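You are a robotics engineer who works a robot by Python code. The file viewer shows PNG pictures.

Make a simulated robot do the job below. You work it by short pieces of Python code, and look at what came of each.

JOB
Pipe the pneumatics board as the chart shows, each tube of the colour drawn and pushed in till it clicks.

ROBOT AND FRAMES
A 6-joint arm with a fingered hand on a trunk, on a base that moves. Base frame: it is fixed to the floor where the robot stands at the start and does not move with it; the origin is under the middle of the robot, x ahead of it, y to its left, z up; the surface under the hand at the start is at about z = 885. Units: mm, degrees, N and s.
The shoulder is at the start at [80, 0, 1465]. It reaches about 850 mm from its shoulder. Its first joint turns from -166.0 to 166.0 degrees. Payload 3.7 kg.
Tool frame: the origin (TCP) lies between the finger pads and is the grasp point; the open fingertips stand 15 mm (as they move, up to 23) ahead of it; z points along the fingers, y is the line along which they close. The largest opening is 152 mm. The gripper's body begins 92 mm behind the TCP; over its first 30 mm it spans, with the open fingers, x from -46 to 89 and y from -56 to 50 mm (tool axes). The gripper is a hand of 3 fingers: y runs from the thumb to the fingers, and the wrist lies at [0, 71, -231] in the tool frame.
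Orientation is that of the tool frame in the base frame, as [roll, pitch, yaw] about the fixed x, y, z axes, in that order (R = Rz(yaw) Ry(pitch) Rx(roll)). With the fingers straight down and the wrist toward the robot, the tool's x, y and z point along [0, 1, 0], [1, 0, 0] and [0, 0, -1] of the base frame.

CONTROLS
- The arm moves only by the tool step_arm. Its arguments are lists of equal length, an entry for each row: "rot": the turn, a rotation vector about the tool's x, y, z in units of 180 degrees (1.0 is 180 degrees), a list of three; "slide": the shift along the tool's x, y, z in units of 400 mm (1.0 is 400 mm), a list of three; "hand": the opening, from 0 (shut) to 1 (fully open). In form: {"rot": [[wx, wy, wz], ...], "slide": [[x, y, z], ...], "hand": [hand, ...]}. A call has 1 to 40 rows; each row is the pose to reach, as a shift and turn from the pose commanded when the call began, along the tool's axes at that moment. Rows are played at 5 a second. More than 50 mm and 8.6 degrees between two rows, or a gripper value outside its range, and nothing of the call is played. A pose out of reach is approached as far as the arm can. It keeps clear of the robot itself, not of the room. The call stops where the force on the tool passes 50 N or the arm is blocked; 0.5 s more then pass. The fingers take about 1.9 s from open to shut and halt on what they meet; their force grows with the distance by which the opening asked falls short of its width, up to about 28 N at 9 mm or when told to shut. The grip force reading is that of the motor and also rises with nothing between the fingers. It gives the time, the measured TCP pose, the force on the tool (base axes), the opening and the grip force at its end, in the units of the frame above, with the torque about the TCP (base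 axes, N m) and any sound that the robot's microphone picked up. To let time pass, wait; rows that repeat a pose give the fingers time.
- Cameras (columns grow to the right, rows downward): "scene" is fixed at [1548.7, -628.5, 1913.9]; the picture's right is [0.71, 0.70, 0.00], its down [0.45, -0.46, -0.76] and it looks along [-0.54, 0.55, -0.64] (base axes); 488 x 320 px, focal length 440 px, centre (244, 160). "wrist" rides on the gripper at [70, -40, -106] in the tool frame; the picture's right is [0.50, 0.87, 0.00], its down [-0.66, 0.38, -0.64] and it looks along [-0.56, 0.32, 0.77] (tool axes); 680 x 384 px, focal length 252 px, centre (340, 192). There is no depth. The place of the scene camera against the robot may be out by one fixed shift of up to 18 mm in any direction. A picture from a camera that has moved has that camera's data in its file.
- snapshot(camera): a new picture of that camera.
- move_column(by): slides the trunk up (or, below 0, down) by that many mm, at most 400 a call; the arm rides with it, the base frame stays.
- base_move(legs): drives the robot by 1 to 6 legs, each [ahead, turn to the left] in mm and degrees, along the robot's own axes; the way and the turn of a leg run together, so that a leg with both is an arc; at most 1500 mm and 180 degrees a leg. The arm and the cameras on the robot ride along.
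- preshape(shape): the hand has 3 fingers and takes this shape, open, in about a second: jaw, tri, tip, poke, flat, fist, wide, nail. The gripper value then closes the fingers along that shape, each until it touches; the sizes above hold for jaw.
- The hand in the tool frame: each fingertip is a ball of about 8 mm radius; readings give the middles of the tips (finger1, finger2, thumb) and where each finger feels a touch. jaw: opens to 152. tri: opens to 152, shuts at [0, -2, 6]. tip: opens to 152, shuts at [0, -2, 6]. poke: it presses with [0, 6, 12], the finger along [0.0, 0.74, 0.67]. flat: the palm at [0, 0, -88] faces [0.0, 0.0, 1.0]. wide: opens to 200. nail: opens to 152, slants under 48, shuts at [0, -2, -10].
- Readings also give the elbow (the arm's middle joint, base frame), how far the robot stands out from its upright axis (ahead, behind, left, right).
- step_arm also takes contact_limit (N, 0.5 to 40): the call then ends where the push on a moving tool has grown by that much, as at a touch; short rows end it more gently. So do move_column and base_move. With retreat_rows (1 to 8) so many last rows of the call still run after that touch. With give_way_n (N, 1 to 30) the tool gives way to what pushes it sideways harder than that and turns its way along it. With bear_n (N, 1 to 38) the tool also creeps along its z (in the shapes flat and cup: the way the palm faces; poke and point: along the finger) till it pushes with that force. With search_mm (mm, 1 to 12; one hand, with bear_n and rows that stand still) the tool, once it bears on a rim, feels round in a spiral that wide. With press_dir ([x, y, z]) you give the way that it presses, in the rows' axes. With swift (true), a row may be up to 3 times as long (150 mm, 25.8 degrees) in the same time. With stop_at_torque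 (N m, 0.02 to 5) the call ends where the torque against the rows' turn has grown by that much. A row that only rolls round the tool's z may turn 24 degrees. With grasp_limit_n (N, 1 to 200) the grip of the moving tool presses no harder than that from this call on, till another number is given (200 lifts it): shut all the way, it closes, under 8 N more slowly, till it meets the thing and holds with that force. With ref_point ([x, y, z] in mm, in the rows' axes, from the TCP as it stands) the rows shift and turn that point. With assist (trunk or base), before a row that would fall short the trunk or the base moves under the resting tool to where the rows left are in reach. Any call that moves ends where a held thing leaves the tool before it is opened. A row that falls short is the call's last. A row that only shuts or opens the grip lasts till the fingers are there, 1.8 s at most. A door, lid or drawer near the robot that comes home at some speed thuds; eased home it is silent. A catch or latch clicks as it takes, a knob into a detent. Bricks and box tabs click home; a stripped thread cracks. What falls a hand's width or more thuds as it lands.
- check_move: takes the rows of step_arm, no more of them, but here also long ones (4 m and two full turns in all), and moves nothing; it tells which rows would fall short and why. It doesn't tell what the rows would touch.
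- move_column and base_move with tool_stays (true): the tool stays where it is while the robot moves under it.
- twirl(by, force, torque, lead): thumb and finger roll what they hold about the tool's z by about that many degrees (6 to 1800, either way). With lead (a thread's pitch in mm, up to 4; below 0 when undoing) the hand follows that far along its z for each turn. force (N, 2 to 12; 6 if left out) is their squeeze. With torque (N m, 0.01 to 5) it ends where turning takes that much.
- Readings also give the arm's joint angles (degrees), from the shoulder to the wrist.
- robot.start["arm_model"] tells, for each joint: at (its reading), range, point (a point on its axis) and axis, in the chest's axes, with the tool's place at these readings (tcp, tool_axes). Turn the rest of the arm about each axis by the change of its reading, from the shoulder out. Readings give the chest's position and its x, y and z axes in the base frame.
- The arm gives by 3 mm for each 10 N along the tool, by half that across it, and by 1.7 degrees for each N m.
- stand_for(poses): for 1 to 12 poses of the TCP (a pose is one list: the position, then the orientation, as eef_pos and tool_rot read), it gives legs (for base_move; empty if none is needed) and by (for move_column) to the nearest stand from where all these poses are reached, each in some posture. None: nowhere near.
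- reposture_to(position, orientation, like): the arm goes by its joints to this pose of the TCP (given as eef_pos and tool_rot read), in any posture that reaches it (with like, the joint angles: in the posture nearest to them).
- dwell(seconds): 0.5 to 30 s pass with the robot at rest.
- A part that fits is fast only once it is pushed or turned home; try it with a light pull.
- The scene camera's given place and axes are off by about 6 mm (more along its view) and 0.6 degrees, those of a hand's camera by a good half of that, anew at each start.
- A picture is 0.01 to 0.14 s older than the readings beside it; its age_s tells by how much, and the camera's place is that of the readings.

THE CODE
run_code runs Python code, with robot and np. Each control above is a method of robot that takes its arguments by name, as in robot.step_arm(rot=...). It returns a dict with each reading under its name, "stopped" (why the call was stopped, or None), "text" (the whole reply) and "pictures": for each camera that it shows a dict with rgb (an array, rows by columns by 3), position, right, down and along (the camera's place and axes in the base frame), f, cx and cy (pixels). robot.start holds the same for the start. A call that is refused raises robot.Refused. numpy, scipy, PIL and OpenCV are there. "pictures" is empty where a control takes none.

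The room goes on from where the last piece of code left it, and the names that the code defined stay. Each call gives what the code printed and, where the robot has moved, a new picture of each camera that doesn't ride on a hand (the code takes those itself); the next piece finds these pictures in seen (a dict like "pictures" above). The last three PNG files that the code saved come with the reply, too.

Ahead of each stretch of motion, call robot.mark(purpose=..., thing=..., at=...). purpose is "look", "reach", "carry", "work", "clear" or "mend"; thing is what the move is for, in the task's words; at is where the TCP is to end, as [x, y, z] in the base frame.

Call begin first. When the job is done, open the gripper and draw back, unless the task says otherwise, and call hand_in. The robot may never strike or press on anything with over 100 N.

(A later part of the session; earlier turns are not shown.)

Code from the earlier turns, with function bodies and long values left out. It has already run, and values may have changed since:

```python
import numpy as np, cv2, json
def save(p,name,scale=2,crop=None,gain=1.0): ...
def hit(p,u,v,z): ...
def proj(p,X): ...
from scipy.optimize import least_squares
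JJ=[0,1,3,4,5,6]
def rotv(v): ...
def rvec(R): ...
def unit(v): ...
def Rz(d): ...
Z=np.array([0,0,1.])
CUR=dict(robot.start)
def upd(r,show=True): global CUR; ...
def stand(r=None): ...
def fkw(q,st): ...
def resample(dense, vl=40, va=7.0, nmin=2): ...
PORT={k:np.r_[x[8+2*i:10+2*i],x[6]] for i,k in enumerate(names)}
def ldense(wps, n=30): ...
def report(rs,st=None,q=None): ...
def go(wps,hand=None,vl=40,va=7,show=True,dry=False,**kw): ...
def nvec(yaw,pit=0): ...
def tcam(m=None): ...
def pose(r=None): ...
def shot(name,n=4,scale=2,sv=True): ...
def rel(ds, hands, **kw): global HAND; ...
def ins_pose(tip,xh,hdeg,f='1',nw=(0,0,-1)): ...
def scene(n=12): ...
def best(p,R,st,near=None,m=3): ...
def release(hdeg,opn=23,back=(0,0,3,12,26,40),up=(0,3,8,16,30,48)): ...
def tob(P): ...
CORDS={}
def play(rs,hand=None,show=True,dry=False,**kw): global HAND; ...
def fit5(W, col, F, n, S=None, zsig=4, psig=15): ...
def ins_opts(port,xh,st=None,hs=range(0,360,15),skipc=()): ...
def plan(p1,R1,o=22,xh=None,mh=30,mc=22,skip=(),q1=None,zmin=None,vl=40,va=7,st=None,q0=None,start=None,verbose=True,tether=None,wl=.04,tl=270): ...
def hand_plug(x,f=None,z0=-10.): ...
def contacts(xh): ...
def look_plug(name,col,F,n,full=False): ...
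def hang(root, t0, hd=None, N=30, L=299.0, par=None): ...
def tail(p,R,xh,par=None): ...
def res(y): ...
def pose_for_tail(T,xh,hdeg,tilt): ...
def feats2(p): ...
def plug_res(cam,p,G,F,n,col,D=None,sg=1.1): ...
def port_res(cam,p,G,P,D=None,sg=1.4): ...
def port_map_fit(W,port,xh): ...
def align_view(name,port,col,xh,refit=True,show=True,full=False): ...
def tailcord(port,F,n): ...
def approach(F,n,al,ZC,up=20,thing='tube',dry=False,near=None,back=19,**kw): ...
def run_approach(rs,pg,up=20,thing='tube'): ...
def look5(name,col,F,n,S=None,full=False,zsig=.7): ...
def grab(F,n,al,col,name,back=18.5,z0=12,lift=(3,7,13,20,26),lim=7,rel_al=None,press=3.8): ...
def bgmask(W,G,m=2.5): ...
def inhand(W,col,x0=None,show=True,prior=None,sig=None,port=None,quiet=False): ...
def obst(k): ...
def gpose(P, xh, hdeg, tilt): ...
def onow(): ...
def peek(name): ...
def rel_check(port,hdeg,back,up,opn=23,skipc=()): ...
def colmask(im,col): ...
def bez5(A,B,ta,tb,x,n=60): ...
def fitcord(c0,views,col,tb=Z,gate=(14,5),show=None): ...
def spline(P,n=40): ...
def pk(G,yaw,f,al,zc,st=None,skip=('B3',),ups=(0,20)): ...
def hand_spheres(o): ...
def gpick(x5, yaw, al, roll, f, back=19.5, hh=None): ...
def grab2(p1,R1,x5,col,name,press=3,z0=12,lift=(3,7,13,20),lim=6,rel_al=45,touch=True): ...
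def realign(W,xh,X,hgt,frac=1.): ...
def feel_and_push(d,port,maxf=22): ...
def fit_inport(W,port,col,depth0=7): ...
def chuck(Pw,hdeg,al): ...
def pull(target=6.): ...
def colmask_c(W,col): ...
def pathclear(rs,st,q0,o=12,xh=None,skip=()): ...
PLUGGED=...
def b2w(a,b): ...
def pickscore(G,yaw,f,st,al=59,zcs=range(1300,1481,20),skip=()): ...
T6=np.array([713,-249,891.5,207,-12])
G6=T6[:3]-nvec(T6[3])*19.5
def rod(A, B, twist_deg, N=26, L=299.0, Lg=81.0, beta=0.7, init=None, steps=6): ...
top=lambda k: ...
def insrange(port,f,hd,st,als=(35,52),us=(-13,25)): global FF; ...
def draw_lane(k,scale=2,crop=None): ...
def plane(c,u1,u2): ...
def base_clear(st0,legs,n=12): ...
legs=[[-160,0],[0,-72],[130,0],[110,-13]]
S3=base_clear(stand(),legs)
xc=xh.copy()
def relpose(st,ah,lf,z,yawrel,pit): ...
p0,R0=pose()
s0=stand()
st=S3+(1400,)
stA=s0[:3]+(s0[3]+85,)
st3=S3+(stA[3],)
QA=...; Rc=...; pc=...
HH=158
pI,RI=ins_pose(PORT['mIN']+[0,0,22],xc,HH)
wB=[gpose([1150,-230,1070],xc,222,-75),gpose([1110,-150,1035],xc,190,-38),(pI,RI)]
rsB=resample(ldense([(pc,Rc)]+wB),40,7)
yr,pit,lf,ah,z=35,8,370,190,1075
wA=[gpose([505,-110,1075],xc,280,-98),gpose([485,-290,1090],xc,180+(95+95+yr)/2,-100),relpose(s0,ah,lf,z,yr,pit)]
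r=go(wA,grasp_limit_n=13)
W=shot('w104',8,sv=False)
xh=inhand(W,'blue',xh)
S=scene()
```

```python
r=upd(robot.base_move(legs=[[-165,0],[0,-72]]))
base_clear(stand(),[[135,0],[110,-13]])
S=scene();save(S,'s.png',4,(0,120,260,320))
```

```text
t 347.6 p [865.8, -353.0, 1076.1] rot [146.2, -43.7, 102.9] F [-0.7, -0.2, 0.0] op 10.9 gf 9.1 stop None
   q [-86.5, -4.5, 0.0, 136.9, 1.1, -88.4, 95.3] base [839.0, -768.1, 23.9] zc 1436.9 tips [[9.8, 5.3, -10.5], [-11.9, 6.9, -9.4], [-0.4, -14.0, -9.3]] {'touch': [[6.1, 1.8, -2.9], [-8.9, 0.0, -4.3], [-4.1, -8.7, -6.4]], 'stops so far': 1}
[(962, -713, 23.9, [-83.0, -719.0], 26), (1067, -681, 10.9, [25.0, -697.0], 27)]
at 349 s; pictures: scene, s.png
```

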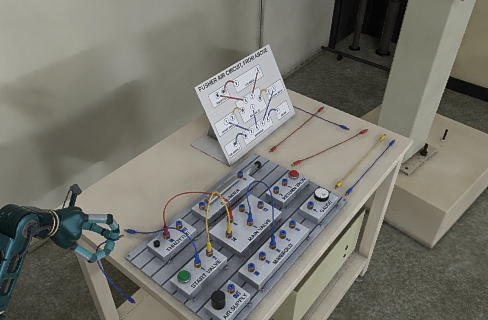

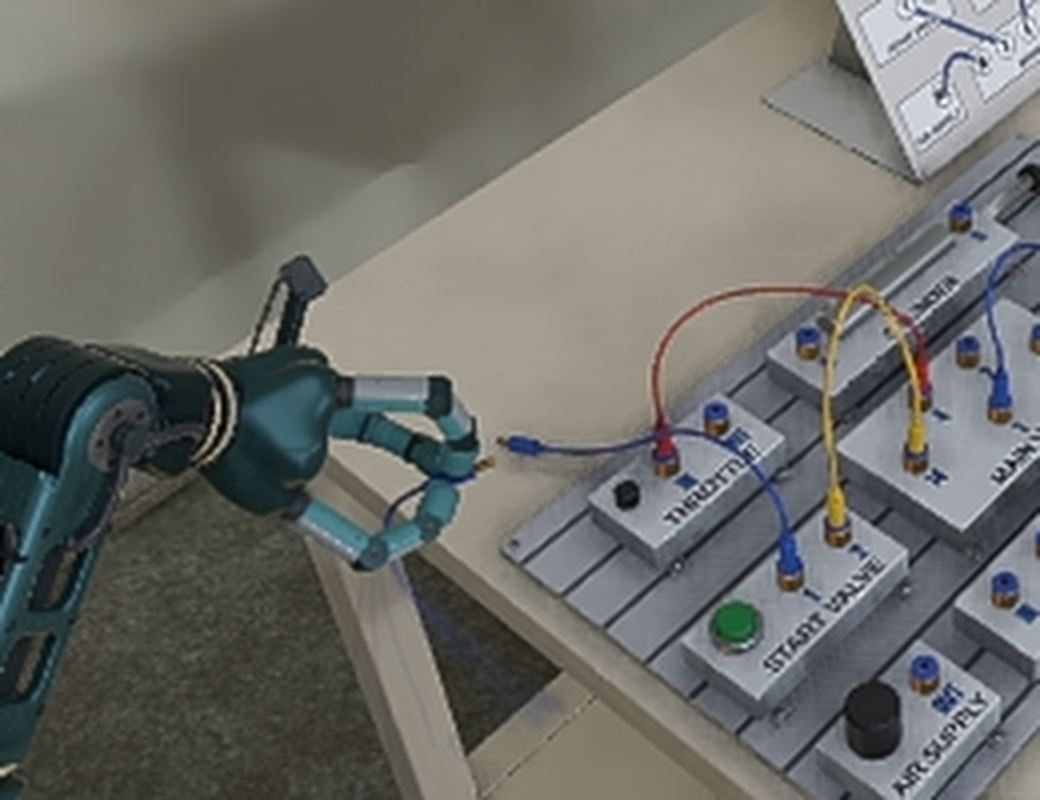

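```python
legs=[[138,0],[105,-13]];base_clear(stand(),legs)
r=upd(robot.base_move(legs=legs))
W=shot('w105',4,sv=False);save(W,'a.png',1.5);xh=inhand(W,'blue',xh,show=False);contacts(xh)
print(tob(np.r_[stand()[:2],0]))
```

```text
[(965, -712, 23.9, [-80.0, -718.0], 25), (1065, -681, 10.9, [23.0, -697.0], 26)]
t 354.4 p [1183.5, -282.6, 1077.6] rot [146.2, -43.7, 89.9] F [0.2, 0.0, 0.2] op 10.8 gf 9.0 stop None
   q [-86.5, -4.5, 0.0, 136.8, 1.1, -88.4, 95.3] base [1063.6, -677.5, 10.9] zc 1436.6 tips [[9.8, 5.3, -10.5], [-11.9, 6.9, -9.4], [-0.4, -14.0, -9.3]] {'touch': [[6.3, 0.2, -3.0], [-8.4, 0.0, -5.3], [-4.2, -8.9, -5.6]], 'stops so far': 1}
in hand [-0.8 -1.6 21.2 44.7 -2.7] tip [14.3  5.6 14.6]
 tips(along,lat,up) [[-8.8, 1.0, 14.8], [-21.2, 12.7, 1.3], [-20.4, -11.1, 0.8]] touch [[-7.3, -1.6, 5.6], [-18.2, 5.1, -1.9], [-18.6, -4.7, -2.3]]
[  21.46263104 -693.21418865]
at 355 s; pictures: scene, a.png
```

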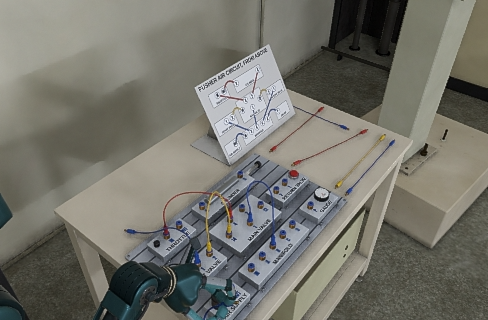

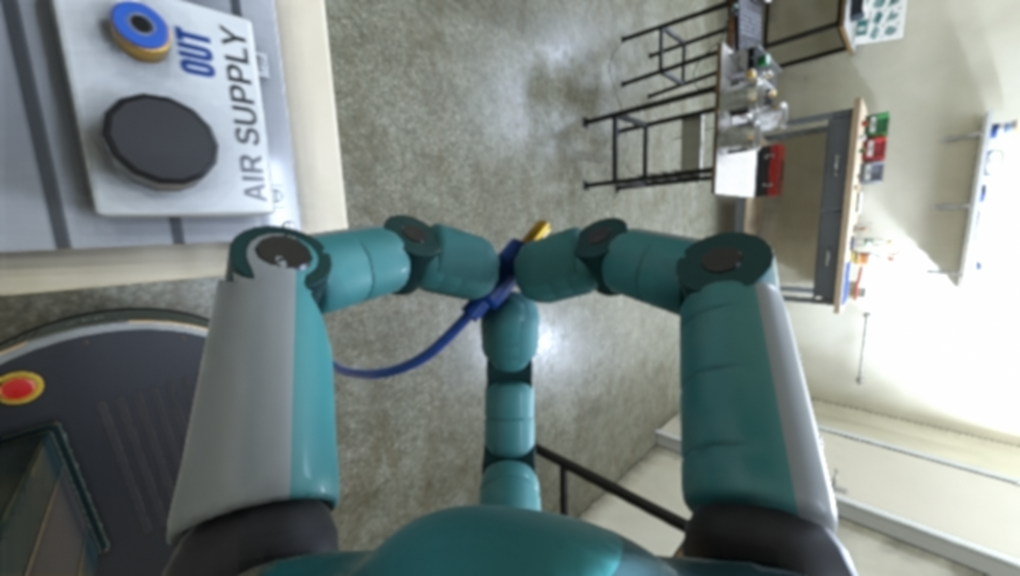

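```python
xc=xh.copy();xc[0]=0;xc[4]=0
HH=172;pI,RI=ins_pose(PORT['mIN']+[0,0,22],xh,HH)
dz=60;stB=stand()[:3]+(stand()[3]-dz,)
wA=[gpose([1185,-215,1085],xc,222,-80),gpose([1140,-150,1085],xc,200,-52)]
rsA=resample(ldense([pose()]+wA),40,7);QA=pathclear(rsA,stand(),CUR['joint angles'],xh=xh)
wB=[gpose([1098,-115,1005],xc,182,-20),(pI,RI)]
rsB=resample(ldense([(wA[-1][0]-[0,0,dz],wA[-1][1])]+wB),40,7);QB=pathclear(rsB,stB,QA[-1],xh=xh);print(QB[-1].round())
ins_opts('mIN',xh,st=stB,hs=(160,172,180))
```

```text
hard [110, 114, 119, 124, 130, 132, 131, 132, 133, 133]
 cord [177, 173, 171, 165, 159, 153, 148, 142, 138, 137]
 J4 92.0 135.0 J6 -105.0 -92.0 J7 96.0 135.0 err 0.0 rows 10
 hard [77, 78, 71, 62, 53, 45, 39, 33, 27, 23, 21]
 cord [112, 102, 93, 85, 77, 70, 66, 62, 60, 58, 58]
 J4 67.0 90.0 J6 -98.0 -65.0 J7 137.0 155.0 err 0.0 rows 11
[-65.  34.   0.  67.  62. -65. 155.]
172 [-65, 34, 0, 59, 65, -61, 148] hard 4.0 11 open 4.0 other 24.0 cord 49.0
180 [-65, 41, 0, 45, 70, -67, 137] hard 4.0 11 open 4.0 other 24.0 cord 44.0
at 357 s; pictures: none, as the robot has not moved
```

```python
r=play(rsA,show=False);assert not r['stopped']
upd(robot.move_column(by=-dz),False)
r=go(wB,grasp_limit_n=20);assert not r['stopped']
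W,xh,X,d=align_view('w106','mIN','blue',xh,full=True)
```

```text
rows 10 err 0.0 margin 10.0 J4min 92.0 |J6|min 92.0 dq 8 elbow z 1095 chart 527 qend [-76.  36.   0.  92.  25. -99. 135.]
rows 11 err 0.0 margin 17.0 J4min 67.0 |J6|min 65.0 dq 4 elbow z 1114 chart 465 qend [-65.  34.   0.  67.  62. -65. 155.]
t 365.0 p [1083.9, -104.9, 984.8] rot [-156.3, 39.0, 26.4] F [1.0, -0.6, -0.7] op 9.8 gf 14.0 stop None
   q [-65.7, 34.3, 0.0, 66.2, 61.4, -64.2, 155.2] base [1063.6, -677.5, 10.9] zc 1377.1 tips [[8.2, 5.2, -11.2], [-11.9, 6.9, -9.4], [0.4, -14.0, -10.6]] {'touch': [[4.0, 0.4, -4.0], [-8.9, 0.0, -5.3], [-3.8, -9.6, -5.9]], "joints allow a turn about the tool's z of": [10.0, -50.0], 'stops so far': 1}
in hand [-1.  -0.9 21.1 40.8 -2.3] tip [13.3  4.9 15.6]
 tips(along,lat,up) [[-11.2, 1.9, 14.3], [-21.1, 13.0, 0.6], [-20.9, -11.3, 1.5]] touch [[-9.6, -0.1, 5.0], [-18.3, 5.6, -2.7], [-18.5, -5.3, -2.6]]
 port [1086.1 -104.8  942.7] 0.13 map [1085.6 -103.8  942.6] tip-port [-2.3  1.  21.3] n [-0.066  0.009 -0.998] eef-cam [-0.6  0.5 -0.2]
at 365 s; pictures: scene, a.png
```

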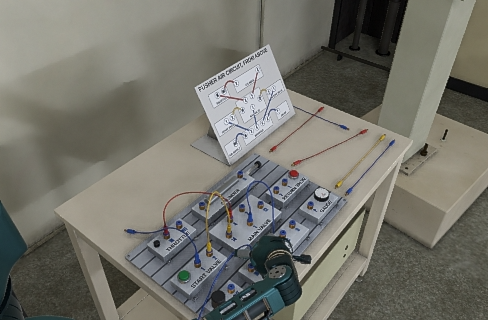

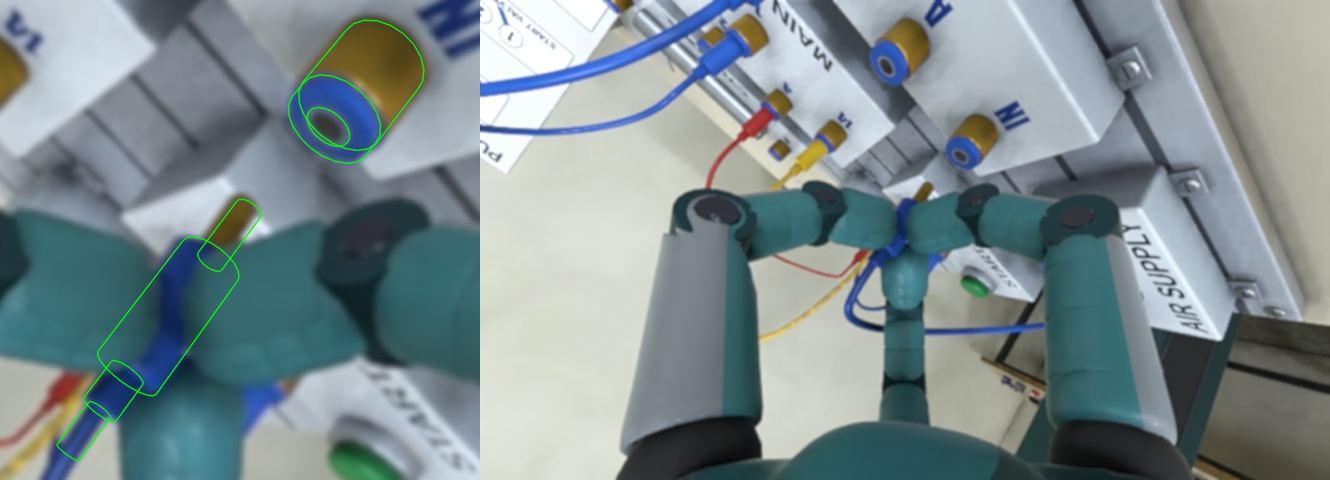

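```python
r=realign(W,xh,X,6,.7)
W,xh,X,d=align_view('w107','mIN','blue',xh)
```

```text
rows 4 err 0.0 margin 17.0 J4min 66.0 |J6|min 64.0 dq 1 elbow z 1111 chart 462 qend [-66.  33.   0.  66.  59. -64. 154.]
t 366.3 p [1083.8, -105.4, 970.1] rot [-158.2, 37.0, 25.8] F [0.3, 0.6, 0.0] op 9.5 gf 13.7 stop None
   q [-66.3, 34.3, 0.0, 64.6, 59.7, -63.6, 153.5] base [1063.6, -677.5, 10.9] zc 1377.1 tips [[8.2, 5.2, -11.2], [-11.9, 6.9, -9.4], [0.4, -14.0, -10.6]] {'touch': [[4.3, 0.1, -3.4], [-8.6, 0.2, -4.7], [-2.8, -9.0, -5.9]], "joints allow a turn about the tool's z of": [10.0, -50.0], 'stops so far': 1}
in hand [-0.9 -1.3 21.4 39.  -2.3] tip [12.4  4.6 16.7]
 tips(along,lat,up) [[-11.9, 1.7, 15.0], [-21.3, 12.8, 1.0], [-21.2, -11.4, 2.0]] touch [[-9.4, -0.7, 5.5], [-17.7, 5.5, -2.3], [-17.9, -5.4, -1.2]]
 port [1085.6 -104.5  942.7] 0.15 map [1085.6 -103.8  942.6] tip-port [-2.2  0.   6. ] n [-0.054  0.004 -0.999] eef-cam [-1.   0.7  0.1]
at 366 s; pictures: scene, a.png
```

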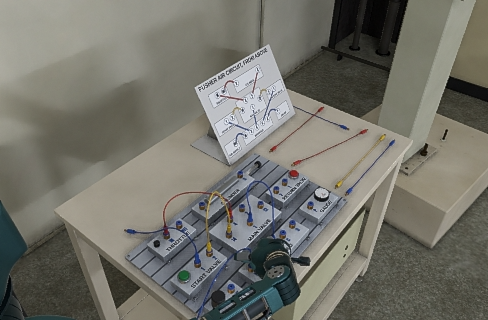

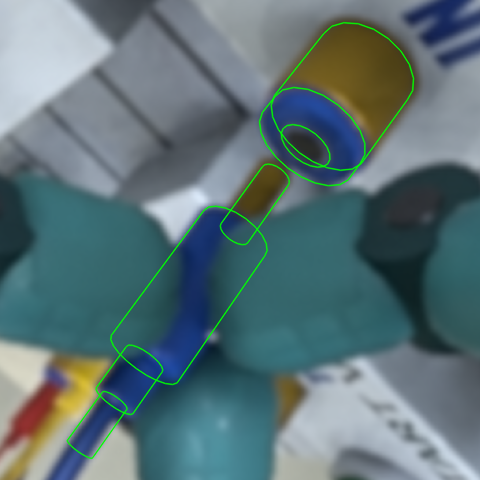

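```python
ok=feel_and_push(np.array([-2.1,0,6.]),'mIN');print(ok)
W=peek('w108')
```

```text
t 368.6 p [1087.1, -105.8, 959.0] rot [-158.2, 37.0, 25.8] F [-0.4, 0.3, -0.5] op 9.2 gf 20.0 stop stopped in row 8: the force on the tool changed by as much as was asked; the commanded pose now lies on the row's line, as far along as the tool got
   q [-66.0, 34.4, 0.0, 61.8, 60.9, -62.5, 150.8] base [1063.6, -677.5, 10.9] zc 1377.0 tips [[8.2, 5.2, -11.2], [-11.9, 6.9, -9.4], [-0.5, -13.0, -9.9]] {'touch': [[4.4, 0.1, -4.2], [-9.1, 0.4, -4.9], [-4.2, -9.1, -6.4]], "joints allow a turn about the tool's z of": [10.0, -40.0], 'stops so far': 1, 'stopped in row 8': "the force on the tool changed by as much as was asked; the commanded pose now lies on the row's line, as far along as the tool got"}
  depth 6.2
t 370.7 p [1086.7, -105.2, 950.0] rot [-157.6, 37.0, 26.1] F [-0.7, -0.4, 11.9] op 10.4 gf 20.6 stop None
   q [-66.0, 34.7, 0.0, 59.1, 62.5, -61.2, 148.1] base [1063.6, -677.5, 10.9] zc 1376.1 tips [[8.6, 4.4, -11.8], [-11.0, 7.0, -11.2], [0.3, -13.9, -11.3]] {'touch': [[3.3, 0.1, -5.2], [-8.5, -0.5, -4.8], [-2.4, -9.2, -6.5]], "joints allow a turn about the tool's z of": [10.0, -40.0], 'heard': 'snap', 'stops so far': 1}
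  depth 13.9 heard snap [-0.01, -0.07, 0.02]
True
at 371 s; pictures: scene, a.png
```

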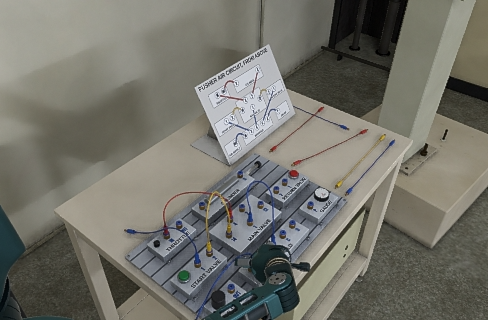

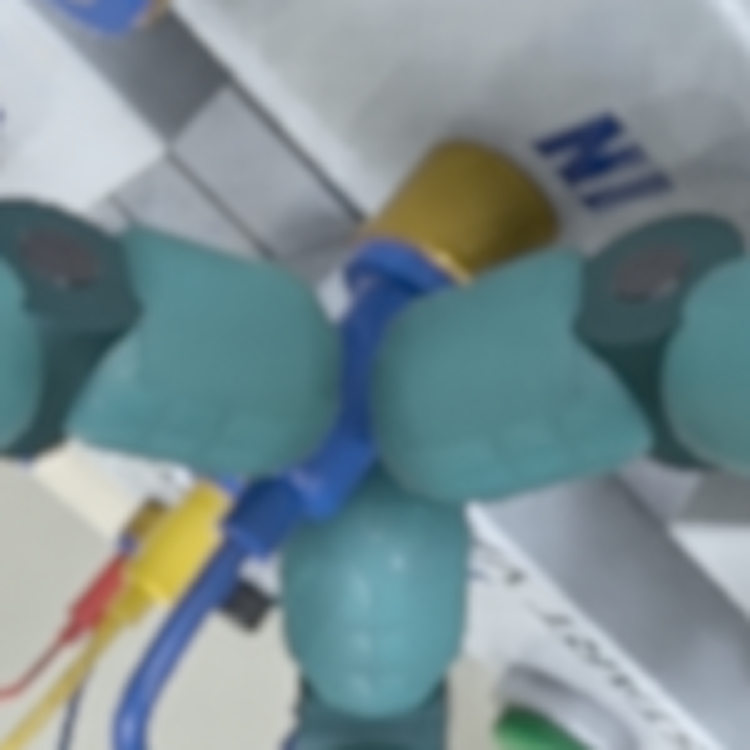

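```python
ok=pull()
bk,up=(0,0,4,14,30,50),(1.5,5,10,18,30,46)
if ok:
    PLUGGED|={'mIN'}
    if rel_check('mIN',HH,bk,up,opn=22)>-2:
        release(HH,22,bk,up)
        W=shot('w109',4,sv=False);save(W,'a.png',2)
        S=scene(16);save(S,'s.png',8,(160,230,280,320))
```

```text
t 371.8 p [1086.5, -106.7, 951.7] rot [-158.3, 36.8, 25.8] F [1.4, 0.3, -0.9] op 9.7 gf 14.0 stop None
   q [-66.1, 34.4, 0.0, 60.5, 61.4, -61.7, 149.4] base [1063.6, -677.5, 10.9] zc 1375.6 tips [[8.6, 4.4, -11.8], [-11.3, 5.9, -10.7], [0.3, -13.9, -11.3]] {'touch': [[4.2, 0.1, -3.2], [-9.0, 0.0, -6.3], [-2.7, -8.4, -7.1]], "joints allow a turn about the tool's z of": [10.0, -40.0], 'stops so far': 1}
t 373.1 p [1087.6, -105.4, 953.2] rot [-158.4, 36.8, 25.7] F [3.0, 0.4, -7.7] op 9.0 gf 19.7 stop None
   q [-66.2, 34.2, 0.0, 61.1, 61.1, -61.9, 149.8] base [1063.6, -677.5, 10.9] zc 1376.8 tips [[8.2, 5.2, -11.2], [-10.6, 6.4, -10.2], [-0.7, -12.9, -9.7]] {'mean force': [2.12, -0.05, -7.71], 'touch': [[4.5, -0.7, -3.8], [-8.8, 0.1, -5.5], [-4.0, -9.0, -5.8]], "joints allow a turn about the tool's z of": [10.0, -40.0], 'stops so far': 1}
  pull holds 7.71 N
[(0, 1.5, 5, 11, 49, 5), (0, 5, 7, 11, 48, 5), (4, 10, 12, 11, 52, 5), (14, 18, 21, 11, 60, 4), (30, 30, 38, 11, 73, 3), (50, 46, 62, 10, 91, 2)]
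rows 6 err 0.0 margin 17.0 J4min 62.0 |J6|min 62.0 dq 3 elbow z 1113 chart 460 qend [-60.  36.   0.  68.  60. -71. 155.]
t 376.2 p [1137.2, -115.2, 999.5] rot [-158.1, 36.9, 25.8] F [0.1, -0.1, -0.3] op 22.1 gf 0.0 stop None
   q [-60.3, 35.8, 0.0, 68.1, 60.2, -71.1, 154.9] base [1063.6, -677.5, 10.9] zc 1376.5 tips [[16.8, 9.5, -9.8], [-16.8, 10.6, -10.2], [0.1, -19.1, -9.9]] {"joints allow a turn about the tool's z of": [10.0, -50.0], 'stops so far': 1}
at 376 s; pictures: scene, a.png, s.png
```

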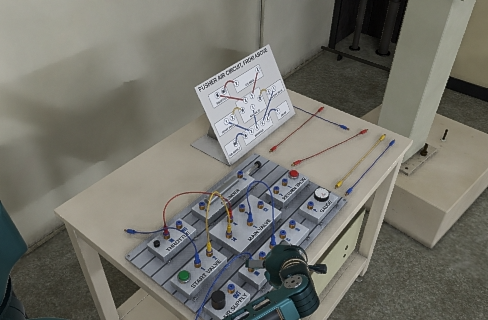

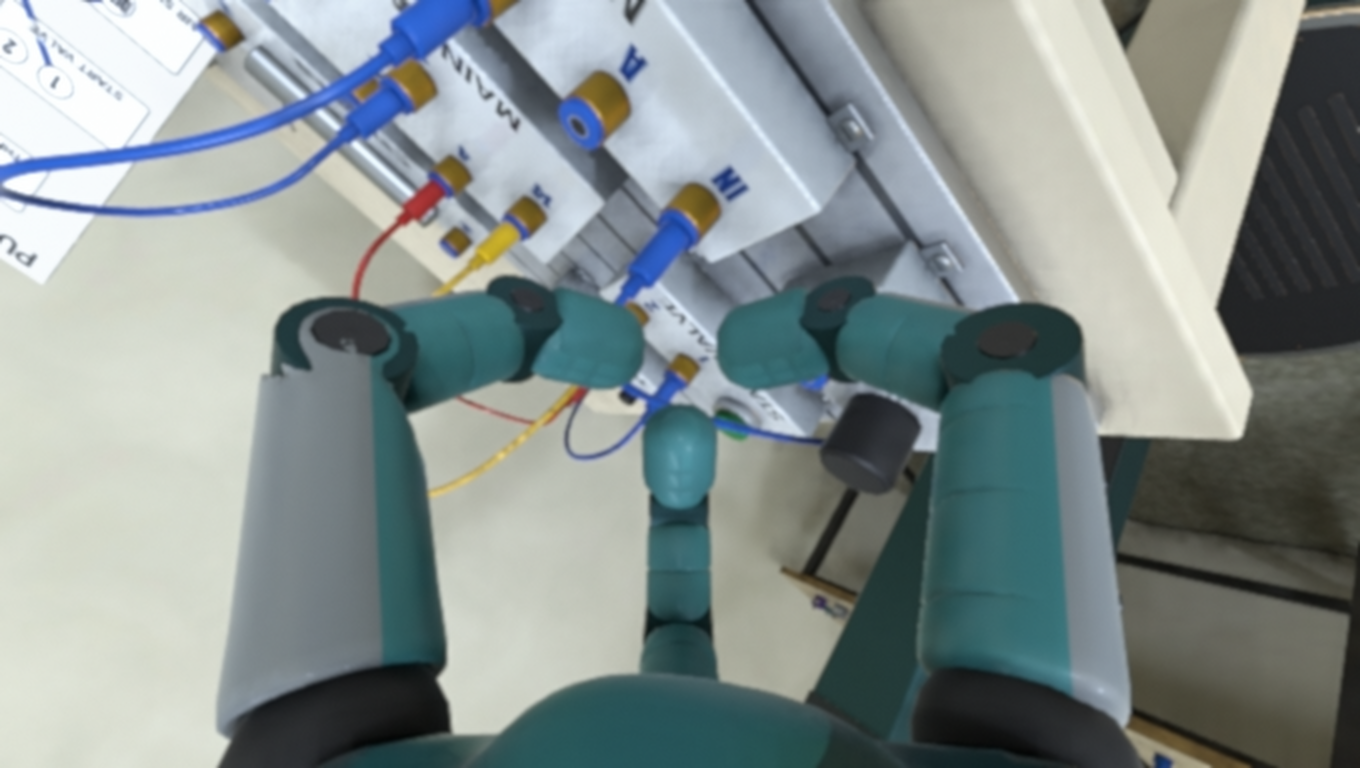

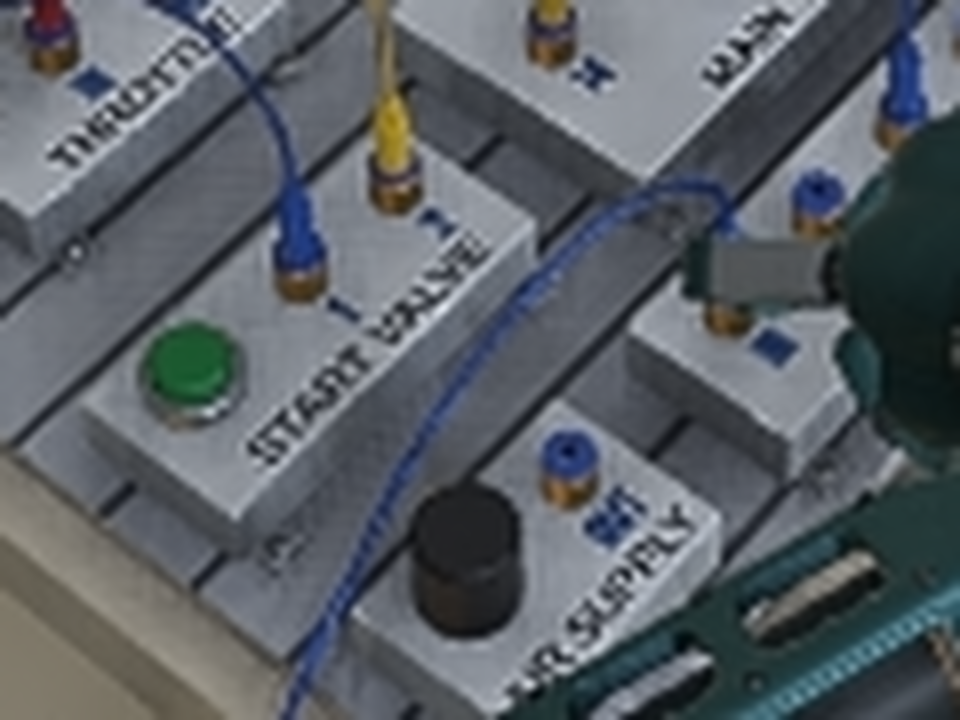

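```python
print([hit(S,160+u/8,230+v/8,z).round().tolist() for (u,v),z in (((300,690),892),((350,600),915),((450,400),960),((600,225),998))])
CORDS['B1']=spline([[1086,-104,974],[1081,-115,995],[1073,-148,1000],[1072,-210,960],[1080,-265,915],[1085,-298,890],[1088,-345,850]])
FF='t';st=stand()
for al in (59,62):
    for zc in (1180,1220,1260,1300):
        r_=pk(G6,207,'t',al,zc,st,skip=('B2',),ups=(0,18))
        if r_: print(al,zc,r_[0].round(),np.round(r_[1:]))
```

```text
[[1071.0, -284.0, 892.0], [1070.0, -260.0, 915.0], [1062.0, -208.0, 960.0], [1067.0, -147.0, 998.0]]
59 1180 [-107.   56.    0.   49.   71.  -94.  104.] [ -0.   9.  49. -15.  28.]
59 1220 [-107.   55.    0.   42.   71.  -92.   97.] [ -0.   9.  56. -15.  28.]
59 1260 [-107.   57.    0.   30.   71.  -88.   87.] [ -0.   9.  65. -15.  28.]
62 1180 [-108.   56.    0.   50.   68.  -95.  106.] [ 1. 16. 56. -8. 28.]
62 1220 [-108.   55.    0.   44.   68.  -92.   99.] [ 1. 16. 63. -8. 28.]
62 1260 [-108.   56.    0.   33.   68.  -88.   90.] [ 1. 16. 71. -8. 28.]
at 376 s; pictures: none, as the robot has not moved
```

```python
AL=61;n=nvec(207);F=T6[:3].copy();F[2]=889.3
rs,pg=approach(F,n,AL,1240,up=22,dry=True,back=19.5,mc=25)
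Q=pathclear(rs,stand(),CUR['joint angles'],22)
def seen_from(p,R,P):
    c=tcam();Pt=R.T@(np.array(P)-p);dep=(Pt-c['position'])@c['along'];u=proj(c,Pt)
    return (int(dep),u.round().astype(int).tolist())
for i,(p,R) in enumerate(rs): print(i,p.round(),seen_from(p,R,[1088,-345,850]))
```

```text
cost 11.7 q1 [-107.   55.    0.   44.   69.  -92.   99.] rows 17
 p [[1133, -111, 999], [1083, -86, 1050], [1028, -74, 1089], [970, -76, 1115], [913, -88, 1127], [857, -111, 1126], [805, -145, 1112], [758, -189, 1085], [721, -245, 1047]]
 hard [53, 59, 82, 114, 134, 139, 149, 156, 138, 122, 113, 119] cord [44, 48, 70, 67, 39, 23, 32, 51, 75, 73, 72, 81] tether 0
rows 17 err 0.0 margin 19.0 J4min 44.0 |J6|min 72.0 dq 4 elbow z 1125 chart 330 qend [-107.   55.    0.   44.   69.  -92.   99.]
 hard [58, 60, 71, 86, 106, 129, 136, 139, 146, 154, 150, 135, 123, 115, 114, 117, 120]
 cord [46, 47, 60, 74, 76, 57, 37, 24, 29, 38, 57, 79, 74, 71, 75, 79, 82]
 J4 44.0 69.0 J6 -92.0 -72.0 J7 99.0 153.0 err 0.0 rows 17
0 [1128. -107. 1011.] (331, [498, 218])
1 [1107.  -96. 1033.] (348, [498, 225])
2 [1083.  -86. 1054.] (365, [496, 232])
3 [1058.  -80. 1073.] (382, [493, 240])
4 [1030.  -76. 1090.] (398, [488, 248])
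5 [1001.  -76. 1105.] (413, [483, 256])
6 [ 971.  -78. 1116.] (427, [477, 265])
7 [ 939.  -83. 1124.] (438, [470, 273])
8 [ 907.  -92. 1128.] (447, [464, 283])
9 [ 874. -105. 1128.] (452, [458, 292])
10 [ 841. -122. 1123.] (454, [452, 302])
11 [ 810. -142. 1113.] (452, [448, 312])
12 [ 782. -165. 1100.] (446, [444, 323])
13 [ 758. -190. 1084.] (437, [442, 334])
14 [ 738. -217. 1067.] (426, [441, 346])
15 [ 725. -237. 1053.] (417, [441, 355])
16 [ 721. -245. 1047.] (413, [441, 359])
at 376 s; pictures: none, as the robot has not moved
```

```python
run_approach(rs,pg,22,'free end of the blue tube')
S=scene(12);W,x5=look5('w110','blue',T6[:3],nvec(T6[3],T6[4]),None,zsig=.8,full=True)
```

```text
rows 17 err 0.0 margin 19.0 J4min 44.0 |J6|min 72.0 dq 4 elbow z 1125 chart 330 qend [-107.   55.    0.   44.   69.  -92.   99.]
t 380.1 p [719.1, -245.5, 1046.4] rot [-151.3, -0.2, 116.9] F [-0.1, -0.2, -0.1] op 22.1 gf 0.1 stop None
   q [-107.7, 56.4, 0.0, 40.8, 68.7, -91.1, 97.1] base [1063.6, -677.5, 10.9] zc 1376.6 tips [[16.8, 9.5, -9.8], [-16.8, 10.6, -10.2], [0.1, -19.1, -9.9]] {"joints allow a turn about the tool's z of": [60.0, -10.0], 'stops so far': 1}
t 382.4 p [717.7, -244.2, 911.7] rot [-151.1, -0.2, 116.8] F [0.5, -0.3, 0.1] op 22.1 gf 0.1 stop None
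   q [-107.7, 56.4, 0.0, 40.7, 68.7, -90.9, 97.1] base [1063.6, -677.5, 10.9] zc 1241.8 tips [[16.8, 9.5, -9.8], [-16.8, 10.6, -10.2], [0.1, -19.1, -9.9]] {'stops so far': 1}
 plug [ 713.1 -246.2  892.8 -157.1  -17.2]
tips (along,left,up) [[-17.5, -17.1, 23.6], [-21.0, 16.3, 23.4], [6.3, 1.3, 37.4]]
at 382 s; pictures: scene, a.png
```

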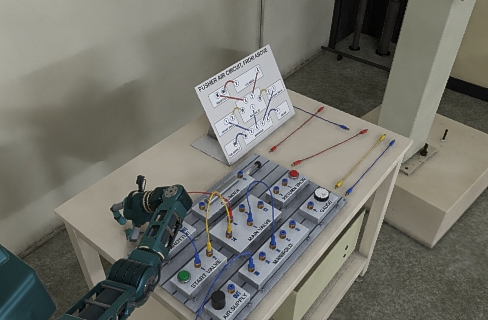

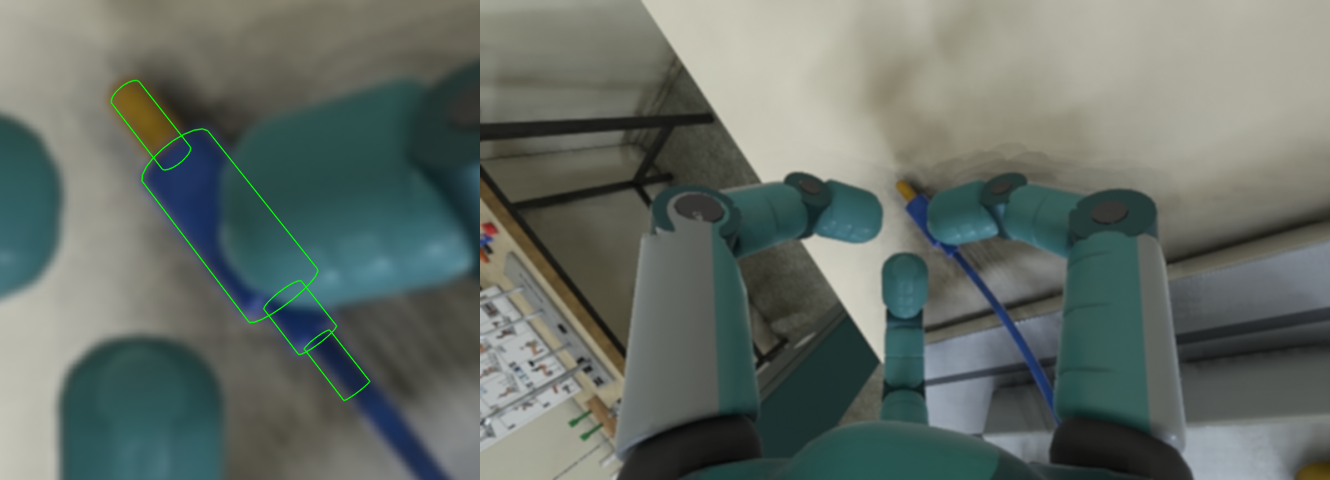

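```python
x5=fit5(W,'blue',np.r_[x5[:2],890.3],nvec(x5[3],x5[4]),None,zsig=.25);print(x5.round(1))
xh=grab(np.r_[x5[:2],889.3],nvec(x5[3]),AL,'blue','w111',back=19.,press=4.5,lim=6,rel_al=46,lift=(3,7,13,20))
```

```text
[ 713.2 -247.3  890.8 -157.4  -16.8]
rows 8 err 0.0 margin 26.0 J4min 46.0 |J6|min 87.0 dq 1 elbow z 1054 chart 336 qend [-107.   51.    0.   46.   68.  -87.   98.]
tips (along,left,up) [[-21.5, -18.2, 3.7], [-22.7, 15.4, 3.5], [3.5, -1.4, 17.6]]
touch [[-34.0, -36.7, -5.9], [-34.3, 34.5, -5.8], None]
  stopped in row 7:  [-1.1, 0.7, 1.5]
t 385.6 p [720.9, -244.1, 888.5] rot [-150.9, -0.1, 112.8] F [0.4, 0.8, 7.3] op 14.5 gf 6.0 stop None
   q [-107.5, 52.5, 0.0, 43.8, 68.5, -87.2, 97.8] base [1063.6, -677.5, 10.9] zc 1242.7 tips [[11.8, 7.4, -9.4], [-12.3, 7.2, -11.0], [0.7, -15.2, -11.0]] {'mean force': [0.11, -0.06, 8.33], 'touch': [[6.3, 7.0, -9.8], [-5.4, 7.7, -10.3], [1.1, -10.2, -3.3]], "joints allow a turn about the tool's z of": [60.0, -10.0], 'stops so far': 1}
tips (along,left,up) [[-20.8, -13.1, 3.7], [-21.5, 11.0, 5.2], [-1.9, -1.9, 16.0]]
touch [[-20.7, -7.6, 4.2], [-21.6, 4.1, 4.3], [-2.5, -2.3, 6.9]]
t 386.8 p [720.9, -244.1, 904.5] rot [-150.9, 0.0, 112.8] F [-0.5, 1.1, -0.5] op 13.4 gf 6.5 stop None
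   q [-107.4, 52.3, 0.0, 47.8, 68.4, -88.6, 101.4] base [1063.6, -677.5, 10.9] zc 1242.3 tips [[11.8, 7.4, -9.4], [-12.3, 7.2, -11.0], [0.1, -12.9, -11.5]] {'touch': [[5.9, 7.4, -9.8], [-5.6, 6.5, -11.1], [-0.4, -7.3, -3.5]], "joints allow a turn about the tool's z of": [60.0, -20.0], 'stops so far': 1}
in hand [ 0.2  1.4 18.6 42.8  0.9] tip [  0.7 -14.8  11.5]
 tips(along,lat,up) [[-18.3, 11.6, -2.1], [-19.7, -12.5, -0.8], [-6.2, -0.3, 14.3]] touch [[-18.7, 5.7, -1.8], [-19.2, -5.8, -0.2], [-4.2, -0.9, 4.7]]
at 387 s; pictures: scene, a.png
```

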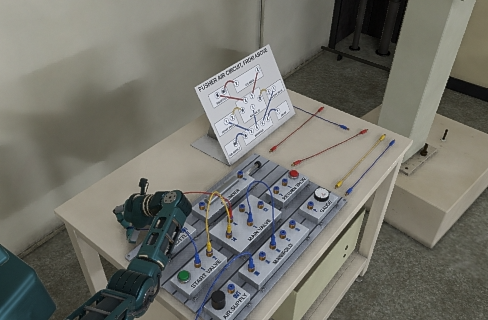

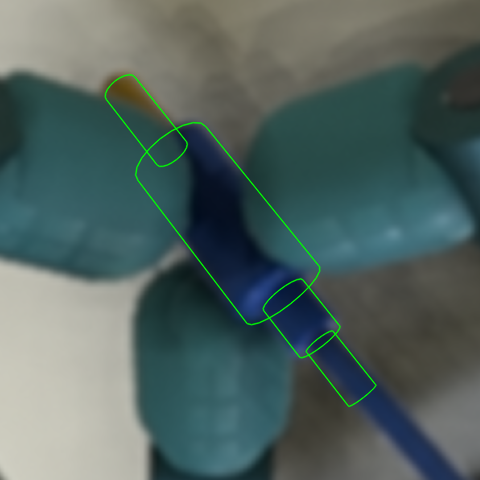

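```python
xc=xh.copy();xc[0]=0;xc[4]=0
p0,R0=pose();s0=stand();ZC=1365;dz=ZC-s0[3];stA=s0[:3]+(ZC,)
ins_opts('mA',xh,st=stA,hs=range(130,185,10),skipc=('B2',))
for P in ([830,-290,1080],[950,-290,1100],[1050,-200,1100]):
    o=[]
    for yaw in (220,250,280,310):
      for pit in (-20,-45,-70,-95):
        p_,R_=gpose(P,xc,yaw+180,-90-pit);q=best(p_,R_,stA,[-100,40,0,70,40,-90,20])
        if q is not None and q[5]<0: o.append((yaw,pit,q[[3,4,5,6]].round().astype(int).tolist()))
    print(P,o)
```

```text
130 [-79, 45, 0, 57, 1, -99, -41] hard 3.0 2 open 3.0 other 3.0 cord 5.0
140 [-77, 48, 0, 50, 2, -96, -53] hard 3.0 2 open 3.0 other 3.0 cord 12.0
150 [-76, 53, 0, 40, 2, -91, -64] hard 3.0 2 open 3.0 other 3.0 cord 8.0
[830, -290, 1080] []
[950, -290, 1100] []
[1050, -200, 1100] []
at 387 s; pictures: none, as the robot has not moved
```

```python
HH=145;pI,RI=ins_pose(PORT['mA']+[0,0,22],xh,HH)
def show_plug_path(rs,xh,anchor):
    Fh,nh=hand_plug(xh)
    for p,R in rs[::3]+rs[-1:]:
        n_=R@nh;Pr=p+R@(Fh-31*nh);print('  rear',Pr.round().astype(int).tolist(),'nose yaw',round(np.degrees(np.arctan2(n_[1],n_[0]))%360),'pitch',round(np.degrees(np.arcsin(n_[2]))),'dist',round(np.linalg.norm(Pr-PORT[anchor]-31*Z)))
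for ZC in (1365,1450):
    dz=ZC-s0[3];stA=s0[:3]+(ZC,);up=ZC-1365
    q1=best(pI+[0,0,up],RI,stA,[-77,50,0,45,2,-94,-58])
    rs=plan(pI+[0,0,up],RI,o=14,xh=xh,st=stA,q1=q1,start=(p0+[0,0,dz],R0),mh=30,mc=20,skip=('B2',),tether='st1',tl=255);report(rs,stA)
    show_plug_path(rs,xh,'st1')
```

```text
cost 14.7 q1 [ -77.   51.    0.   52.    2. -101.  -58.] rows 23
 p [[719, -241, 1028], [736, -185, 1062], [771, -128, 1095], [822, -77, 1120], [882, -38, 1131], [945, -15, 1126], [1002, -8, 1100], [1048, -19, 1053], [1079, -53, 983]]
 hard [109, 95, 102, 130, 152, 145, 144, 129, 115, 82, 45, 21] cord [68, 70, 56, 61, 40, 44, 29, 26, 49, 33, 20, 21] tether 250
rows 23 err 0.0 margin 5.0 J4min 50.0 |J6|min 90.0 dq 9 elbow z 1176 chart 313 qend [ -77.   51.    0.   52.    2. -101.  -58.]
  rear [743, -227, 1043] nose yaw 202 pitch -19 dist 243
  rear [758, -179, 1076] nose yaw 204 pitch -25 dist 239
  rear [792, -123, 1110] nose yaw 204 pitch -32 dist 239
  rear [848, -69, 1140] nose yaw 201 pitch -42 dist 244
  rear [925, -26, 1151] nose yaw 195 pitch -53 dist 250
  rear [1003, -10, 1129] nose yaw 189 pitch -66 dist 244
  rear [1056, -22, 1075] nose yaw 185 pitch -78 dist 216
  rear [1079, -51, 1014] nose yaw 184 pitch -89 dist 183
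code226:6: RuntimeWarning: invalid value encountered in arcsin
  n_=R@nh;Pr=p+R@(Fh-31*nh);print('  rear',Pr.round().astype(int).tolist(),'nose yaw',round(np.degrees(np.arctan2(n_[1],n_[0]))%360),'pitch',round(np.degrees(np.arcsin(n_[2]))),'dist',round(np.linalg.norm(Pr-PORT[anchor]-31*Z)))
Traceback (most recent call last):
  File "code226", line 11, in <module>
    show_plug_path(rs,xh,'st1')
    ~~~~~~~~~~~~~~^^^^^^^^^^^^^
  File "code226", line 6, in show_plug_path
    n_=R@nh;Pr=p+R@(Fh-31*nh);print('  rear',Pr.round().astype(int).tolist(),'nose yaw',round(np.degrees(np.arctan2(n_[1],n_[0]))%360),'pitch',round(np.degrees(np.arcsin(n_[2]))),'dist',round(np.linalg.norm(Pr-PORT[anchor]-31*Z)))
                                                                                                                                               ~~~~~^^^^^^^^^^^^^^^^^^^^^^^^^^^^^^
ValueError: cannot convert float NaN to integer
at 387 s; pictures: none, as the robot has not moved
```

```python
def show_plug_path(rs,xh,anchor,k=3):
    Fh,nh=hand_plug(xh)
    for p,R in rs[::k]+rs[-1:]:
        n_=unit(R@nh);Pr=p+R@(Fh-31*nh);print('  rear',Pr.round().astype(int).tolist(),'nose yaw',round(np.degrees(np.arctan2(n_[1],n_[0]))%360),'pitch',round(np.degrees(np.arcsin(np.clip(n_[2],-1,1)))),'dist',round(np.linalg.norm(Pr-PORT[anchor]-31*Z)))
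ZC=1450;stA=s0[:3]+(ZC,);q0=np.array(CUR['joint angles']);qe=best(pI+[0,0,85],RI,stA,[-77,50,0,45,2,-94,-58]);print(q0,qe.round())
Fh,nh=hand_plug(xh)
for P,s in (([880,-255,1130],.35),([975,-250,1140],.55),([1060,-170,1130],.8)):
    qr=q0+(qe-q0)*s
    def rs_(x):
        q=qr.copy();q[JJ]=x;p,R,_=fkw(q,stA);return np.r_[(p-P),(x-qr[JJ])*[.1,.1,.1,.3,.3,.5],max(0,-106-q[5])*10,max(0,q[3]-135)*10]
    x=least_squares(rs_,qr[JJ]).x;q=qr.copy();q[JJ]=x;p,R,_=fkw(q,stA);n_=R@nh
    print(q.round(),p.round(),'nose',n_.round(2),'tool z',R[:,2].round(2))
```

```text
[-107.4   52.3    0.    47.8   68.4  -88.6  101.4] [ -77.   51.    0.   52.    2. -101.  -58.]
[-97.   8.   0. 122.  48. -96.  46.] [ 880. -255. 1130.] nose [-0.82  0.05 -0.56] tool z [-0.54  0.72 -0.44]
[-87.  -1.   0. 132.  34. -98.  14.] [ 975. -250. 1140.] nose [-0.62  0.31 -0.72] tool z [-0.46  0.85 -0.25]
[ -76.   11.    0.  120.   17. -101.  -26.] [1060. -170. 1130.] nose [-0.26  0.43 -0.86] tool z [-0.49  0.82 -0.29]
at 387 s; pictures: none, as the robot has not moved
```

```python
def jpath(Qs,st,start,end,vl=40,va=7):
    Qs=np.array(Qs,float);s=np.r_[0,np.cumsum(np.linalg.norm(np.diff(Qs,axis=0),axis=1))];s/=s[-1]
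    from scipy.interpolate import PchipInterpolator
    t=np.linspace(0,1,121);Q=PchipInterpolator(s,Qs)(t);D=[fkw(q,st)[:2] for q in Q]
    e0=(start[0]-D[0][0],rvec(start[1]@D[0][1].T));e1=(end[0]-D[-1][0],rvec(end[1]@D[-1][1].T))
    return resample([(p+e0[0]*(1-u)+e1[0]*u,rotv(e0[1]*(1-u)+e1[1]*u)@R) for (p,R),u in zip(D,t)],vl,va)
Qs=[q0,[-97,8,0,122,48,-96,46],[-87,-1,0,132,34,-98,14],[-76,11,0,120,17,-101,-26],qe]
dz=ZC-s0[3]
rs=jpath(Qs,stA,(p0+[0,0,dz],R0),(pI+[0,0,85],RI));Q=pathclear(rs,stA,q0,14,xh,skip=('B2',));show_plug_path(rs,xh,'st1')
print([round(np.linalg.norm((p0+[0,0,z]+R0@(Fh-31*nh))-PORT['st1']-31*Z)) for z in (0,100,dz)])
```

```text
hard [164, 155, 146, 138, 132, 128, 126, 127, 132, 139, 149, 153, 154, 155, 157, 162, 155, 147, 141, 131, 120, 118, 117, 117, 105, 92, 83, 80, 79, 80]
 cord [128, 125, 123, 120, 115, 112, 111, 114, 119, 128, 135, 131, 129, 129, 132, 134, 129, 122, 115, 111, 112, 105, 97, 87, 78, 71, 68, 68, 63, 63]
 J4 52.0 132.0 J6 -101.0 -89.0 J7 -58.0 101.0 err 0.0 rows 30
  rear [744, -235, 1120] nose yaw 202 pitch -18 dist 276
  rear [770, -240, 1111] nose yaw 198 pitch -21 dist 250
  rear [811, -245, 1117] nose yaw 192 pitch -24 dist 223
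  rear [860, -252, 1132] nose yaw 184 pitch -29 dist 204
  rear [911, -263, 1146] nose yaw 174 pitch -35 dist 196
  rear [970, -268, 1153] nose yaw 160 pitch -43 dist 193
  rear [1018, -244, 1155] nose yaw 143 pitch -51 dist 193
  rear [1065, -193, 1154] nose yaw 123 pitch -58 dist 202
  rear [1076, -122, 1133] nose yaw 108 pitch -67 dist 202
  rear [1082, -63, 1097] nose yaw 97 pitch -83 dist 210
  rear [1081, -55, 1093] nose yaw 47 pitch -90 dist 213
[242, 239, 279]
at 387 s; pictures: none, as the robot has not moved
```

```python
robot.mark(purpose='carry',thing='blue tube end to manifold port A',at=(pI-[0,0,34]).tolist())
r=rel([[6,1,10],[18,2,20],[34,2,26]],[0]*3,grasp_limit_n=13)
W=shot('w112',8,sv=False);xh=inhand(W,'blue',xh);contacts(xh)
if sum(t is not None for t in CUR.get('touch',[]))==3:
    upd(robot.move_column(by=ZC-stand()[3]),False)
    pI,RI=ins_pose(PORT['mA']+[0,0,22],xh,HH);q0=np.array(CUR['joint angles'])
    rs=jpath([q0]+Qs[1:],stand(),pose(),(pI+[0,0,85],RI));Q=pathclear(rs,stand(),q0,14,xh,skip=('B2',))
    r=play(rs);assert not r['stopped']
    W=shot('w113',8,sv=False);xh=inhand(W,'blue',xh);contacts(xh);save(W,'b.png',1.5)
    S=scene();save(S,'s.png',6,(160,170,320,320))
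```

```text
t 387.8 p [754.9, -241.6, 931.1] rot [-150.9, 0.0, 112.8] F [-0.9, 0.6, -0.8] op 12.4 gf 13.0 stop None
   q [-104.2, 49.5, 0.0, 59.3, 69.5, -94.6, 108.4] base [1063.6, -677.5, 10.9] zc 1242.3 tips [[11.4, 6.5, -11.0], [-12.3, 7.2, -11.0], [0.0, -9.8, -14.1]] {'touch': [[5.7, 5.4, -9.8], [-5.4, 7.8, -11.0], [-0.2, -3.6, -6.8]], "joints allow a turn about the tool's z of": [50.0, -40.0], 'stops so far': 1}
in hand [-0.1  1.4 18.4 37.7  0.2] tip [ -0.  -12.7  13.2]
 tips(along,lat,up) [[-18.9, 11.5, -0.4], [-19.4, -12.2, -0.9], [-11.4, 0.1, 14.4]] touch [[-17.3, 5.8, -0.2], [-19.7, -5.3, -1.4], [-9.4, -0.1, 5.1]]
 hard [170, 159, 148, 140, 134, 130, 129, 131, 136, 143, 148, 154, 155, 155, 158, 159, 153, 146, 141, 130, 121, 120, 120, 120, 106, 93, 85, 82, 82, 82]
 cord [133, 127, 123, 122, 118, 116, 116, 119, 123, 127, 133, 131, 130, 130, 133, 131, 126, 119, 113, 110, 112, 105, 98, 88, 79, 73, 70, 67, 63, 63]
 J4 47.0 133.0 J6 -106.0 -95.0 J7 -56.0 107.0 err 0.0 rows 30
rows 30 err 0.0 margin 9.0 J4min 47.0 |J6|min 95.0 dq 14 elbow z 1108 chart 387 qend [ -78.   54.    0.   47.   -2. -103.  -56.]
t 397.4 p [1079.4, -54.8, 1067.9] rot [142.2, 0.2, -124.7] F [0.3, -0.6, 0.2] op 6.7 gf 12.7 stop None
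   q [-78.6, 54.6, 0.0, 46.2, -2.0, -101.9, -56.2] base [1063.6, -677.5, 10.9] zc 1448.5 tips [[11.4, 7.2, -8.9], [-11.8, 6.7, -8.9], [-0.4, -6.5, -13.4]] {'touch': [[5.6, 6.8, -7.4], [-4.9, 7.0, -7.7], [0.1, -1.5, -6.8]], "joints allow a turn about the tool's z of": [20.0, -120.0], 'stops so far': 1}
in hand [ 0.   0.6 20.7 31.1 -0.2] tip [ -0.1 -10.4  17.7]
 tips(along,lat,up) [[-19.9, 11.4, -1.4], [-19.6, -11.8, -0.9], [-16.6, -0.4, 12.7]] touch [[-18.4, 5.6, -1.8], [-18.7, -4.9, -1.8], [-13.6, 0.1, 5.0]]
at 397 s; pictures: scene, a.png, b.png, s.png
```

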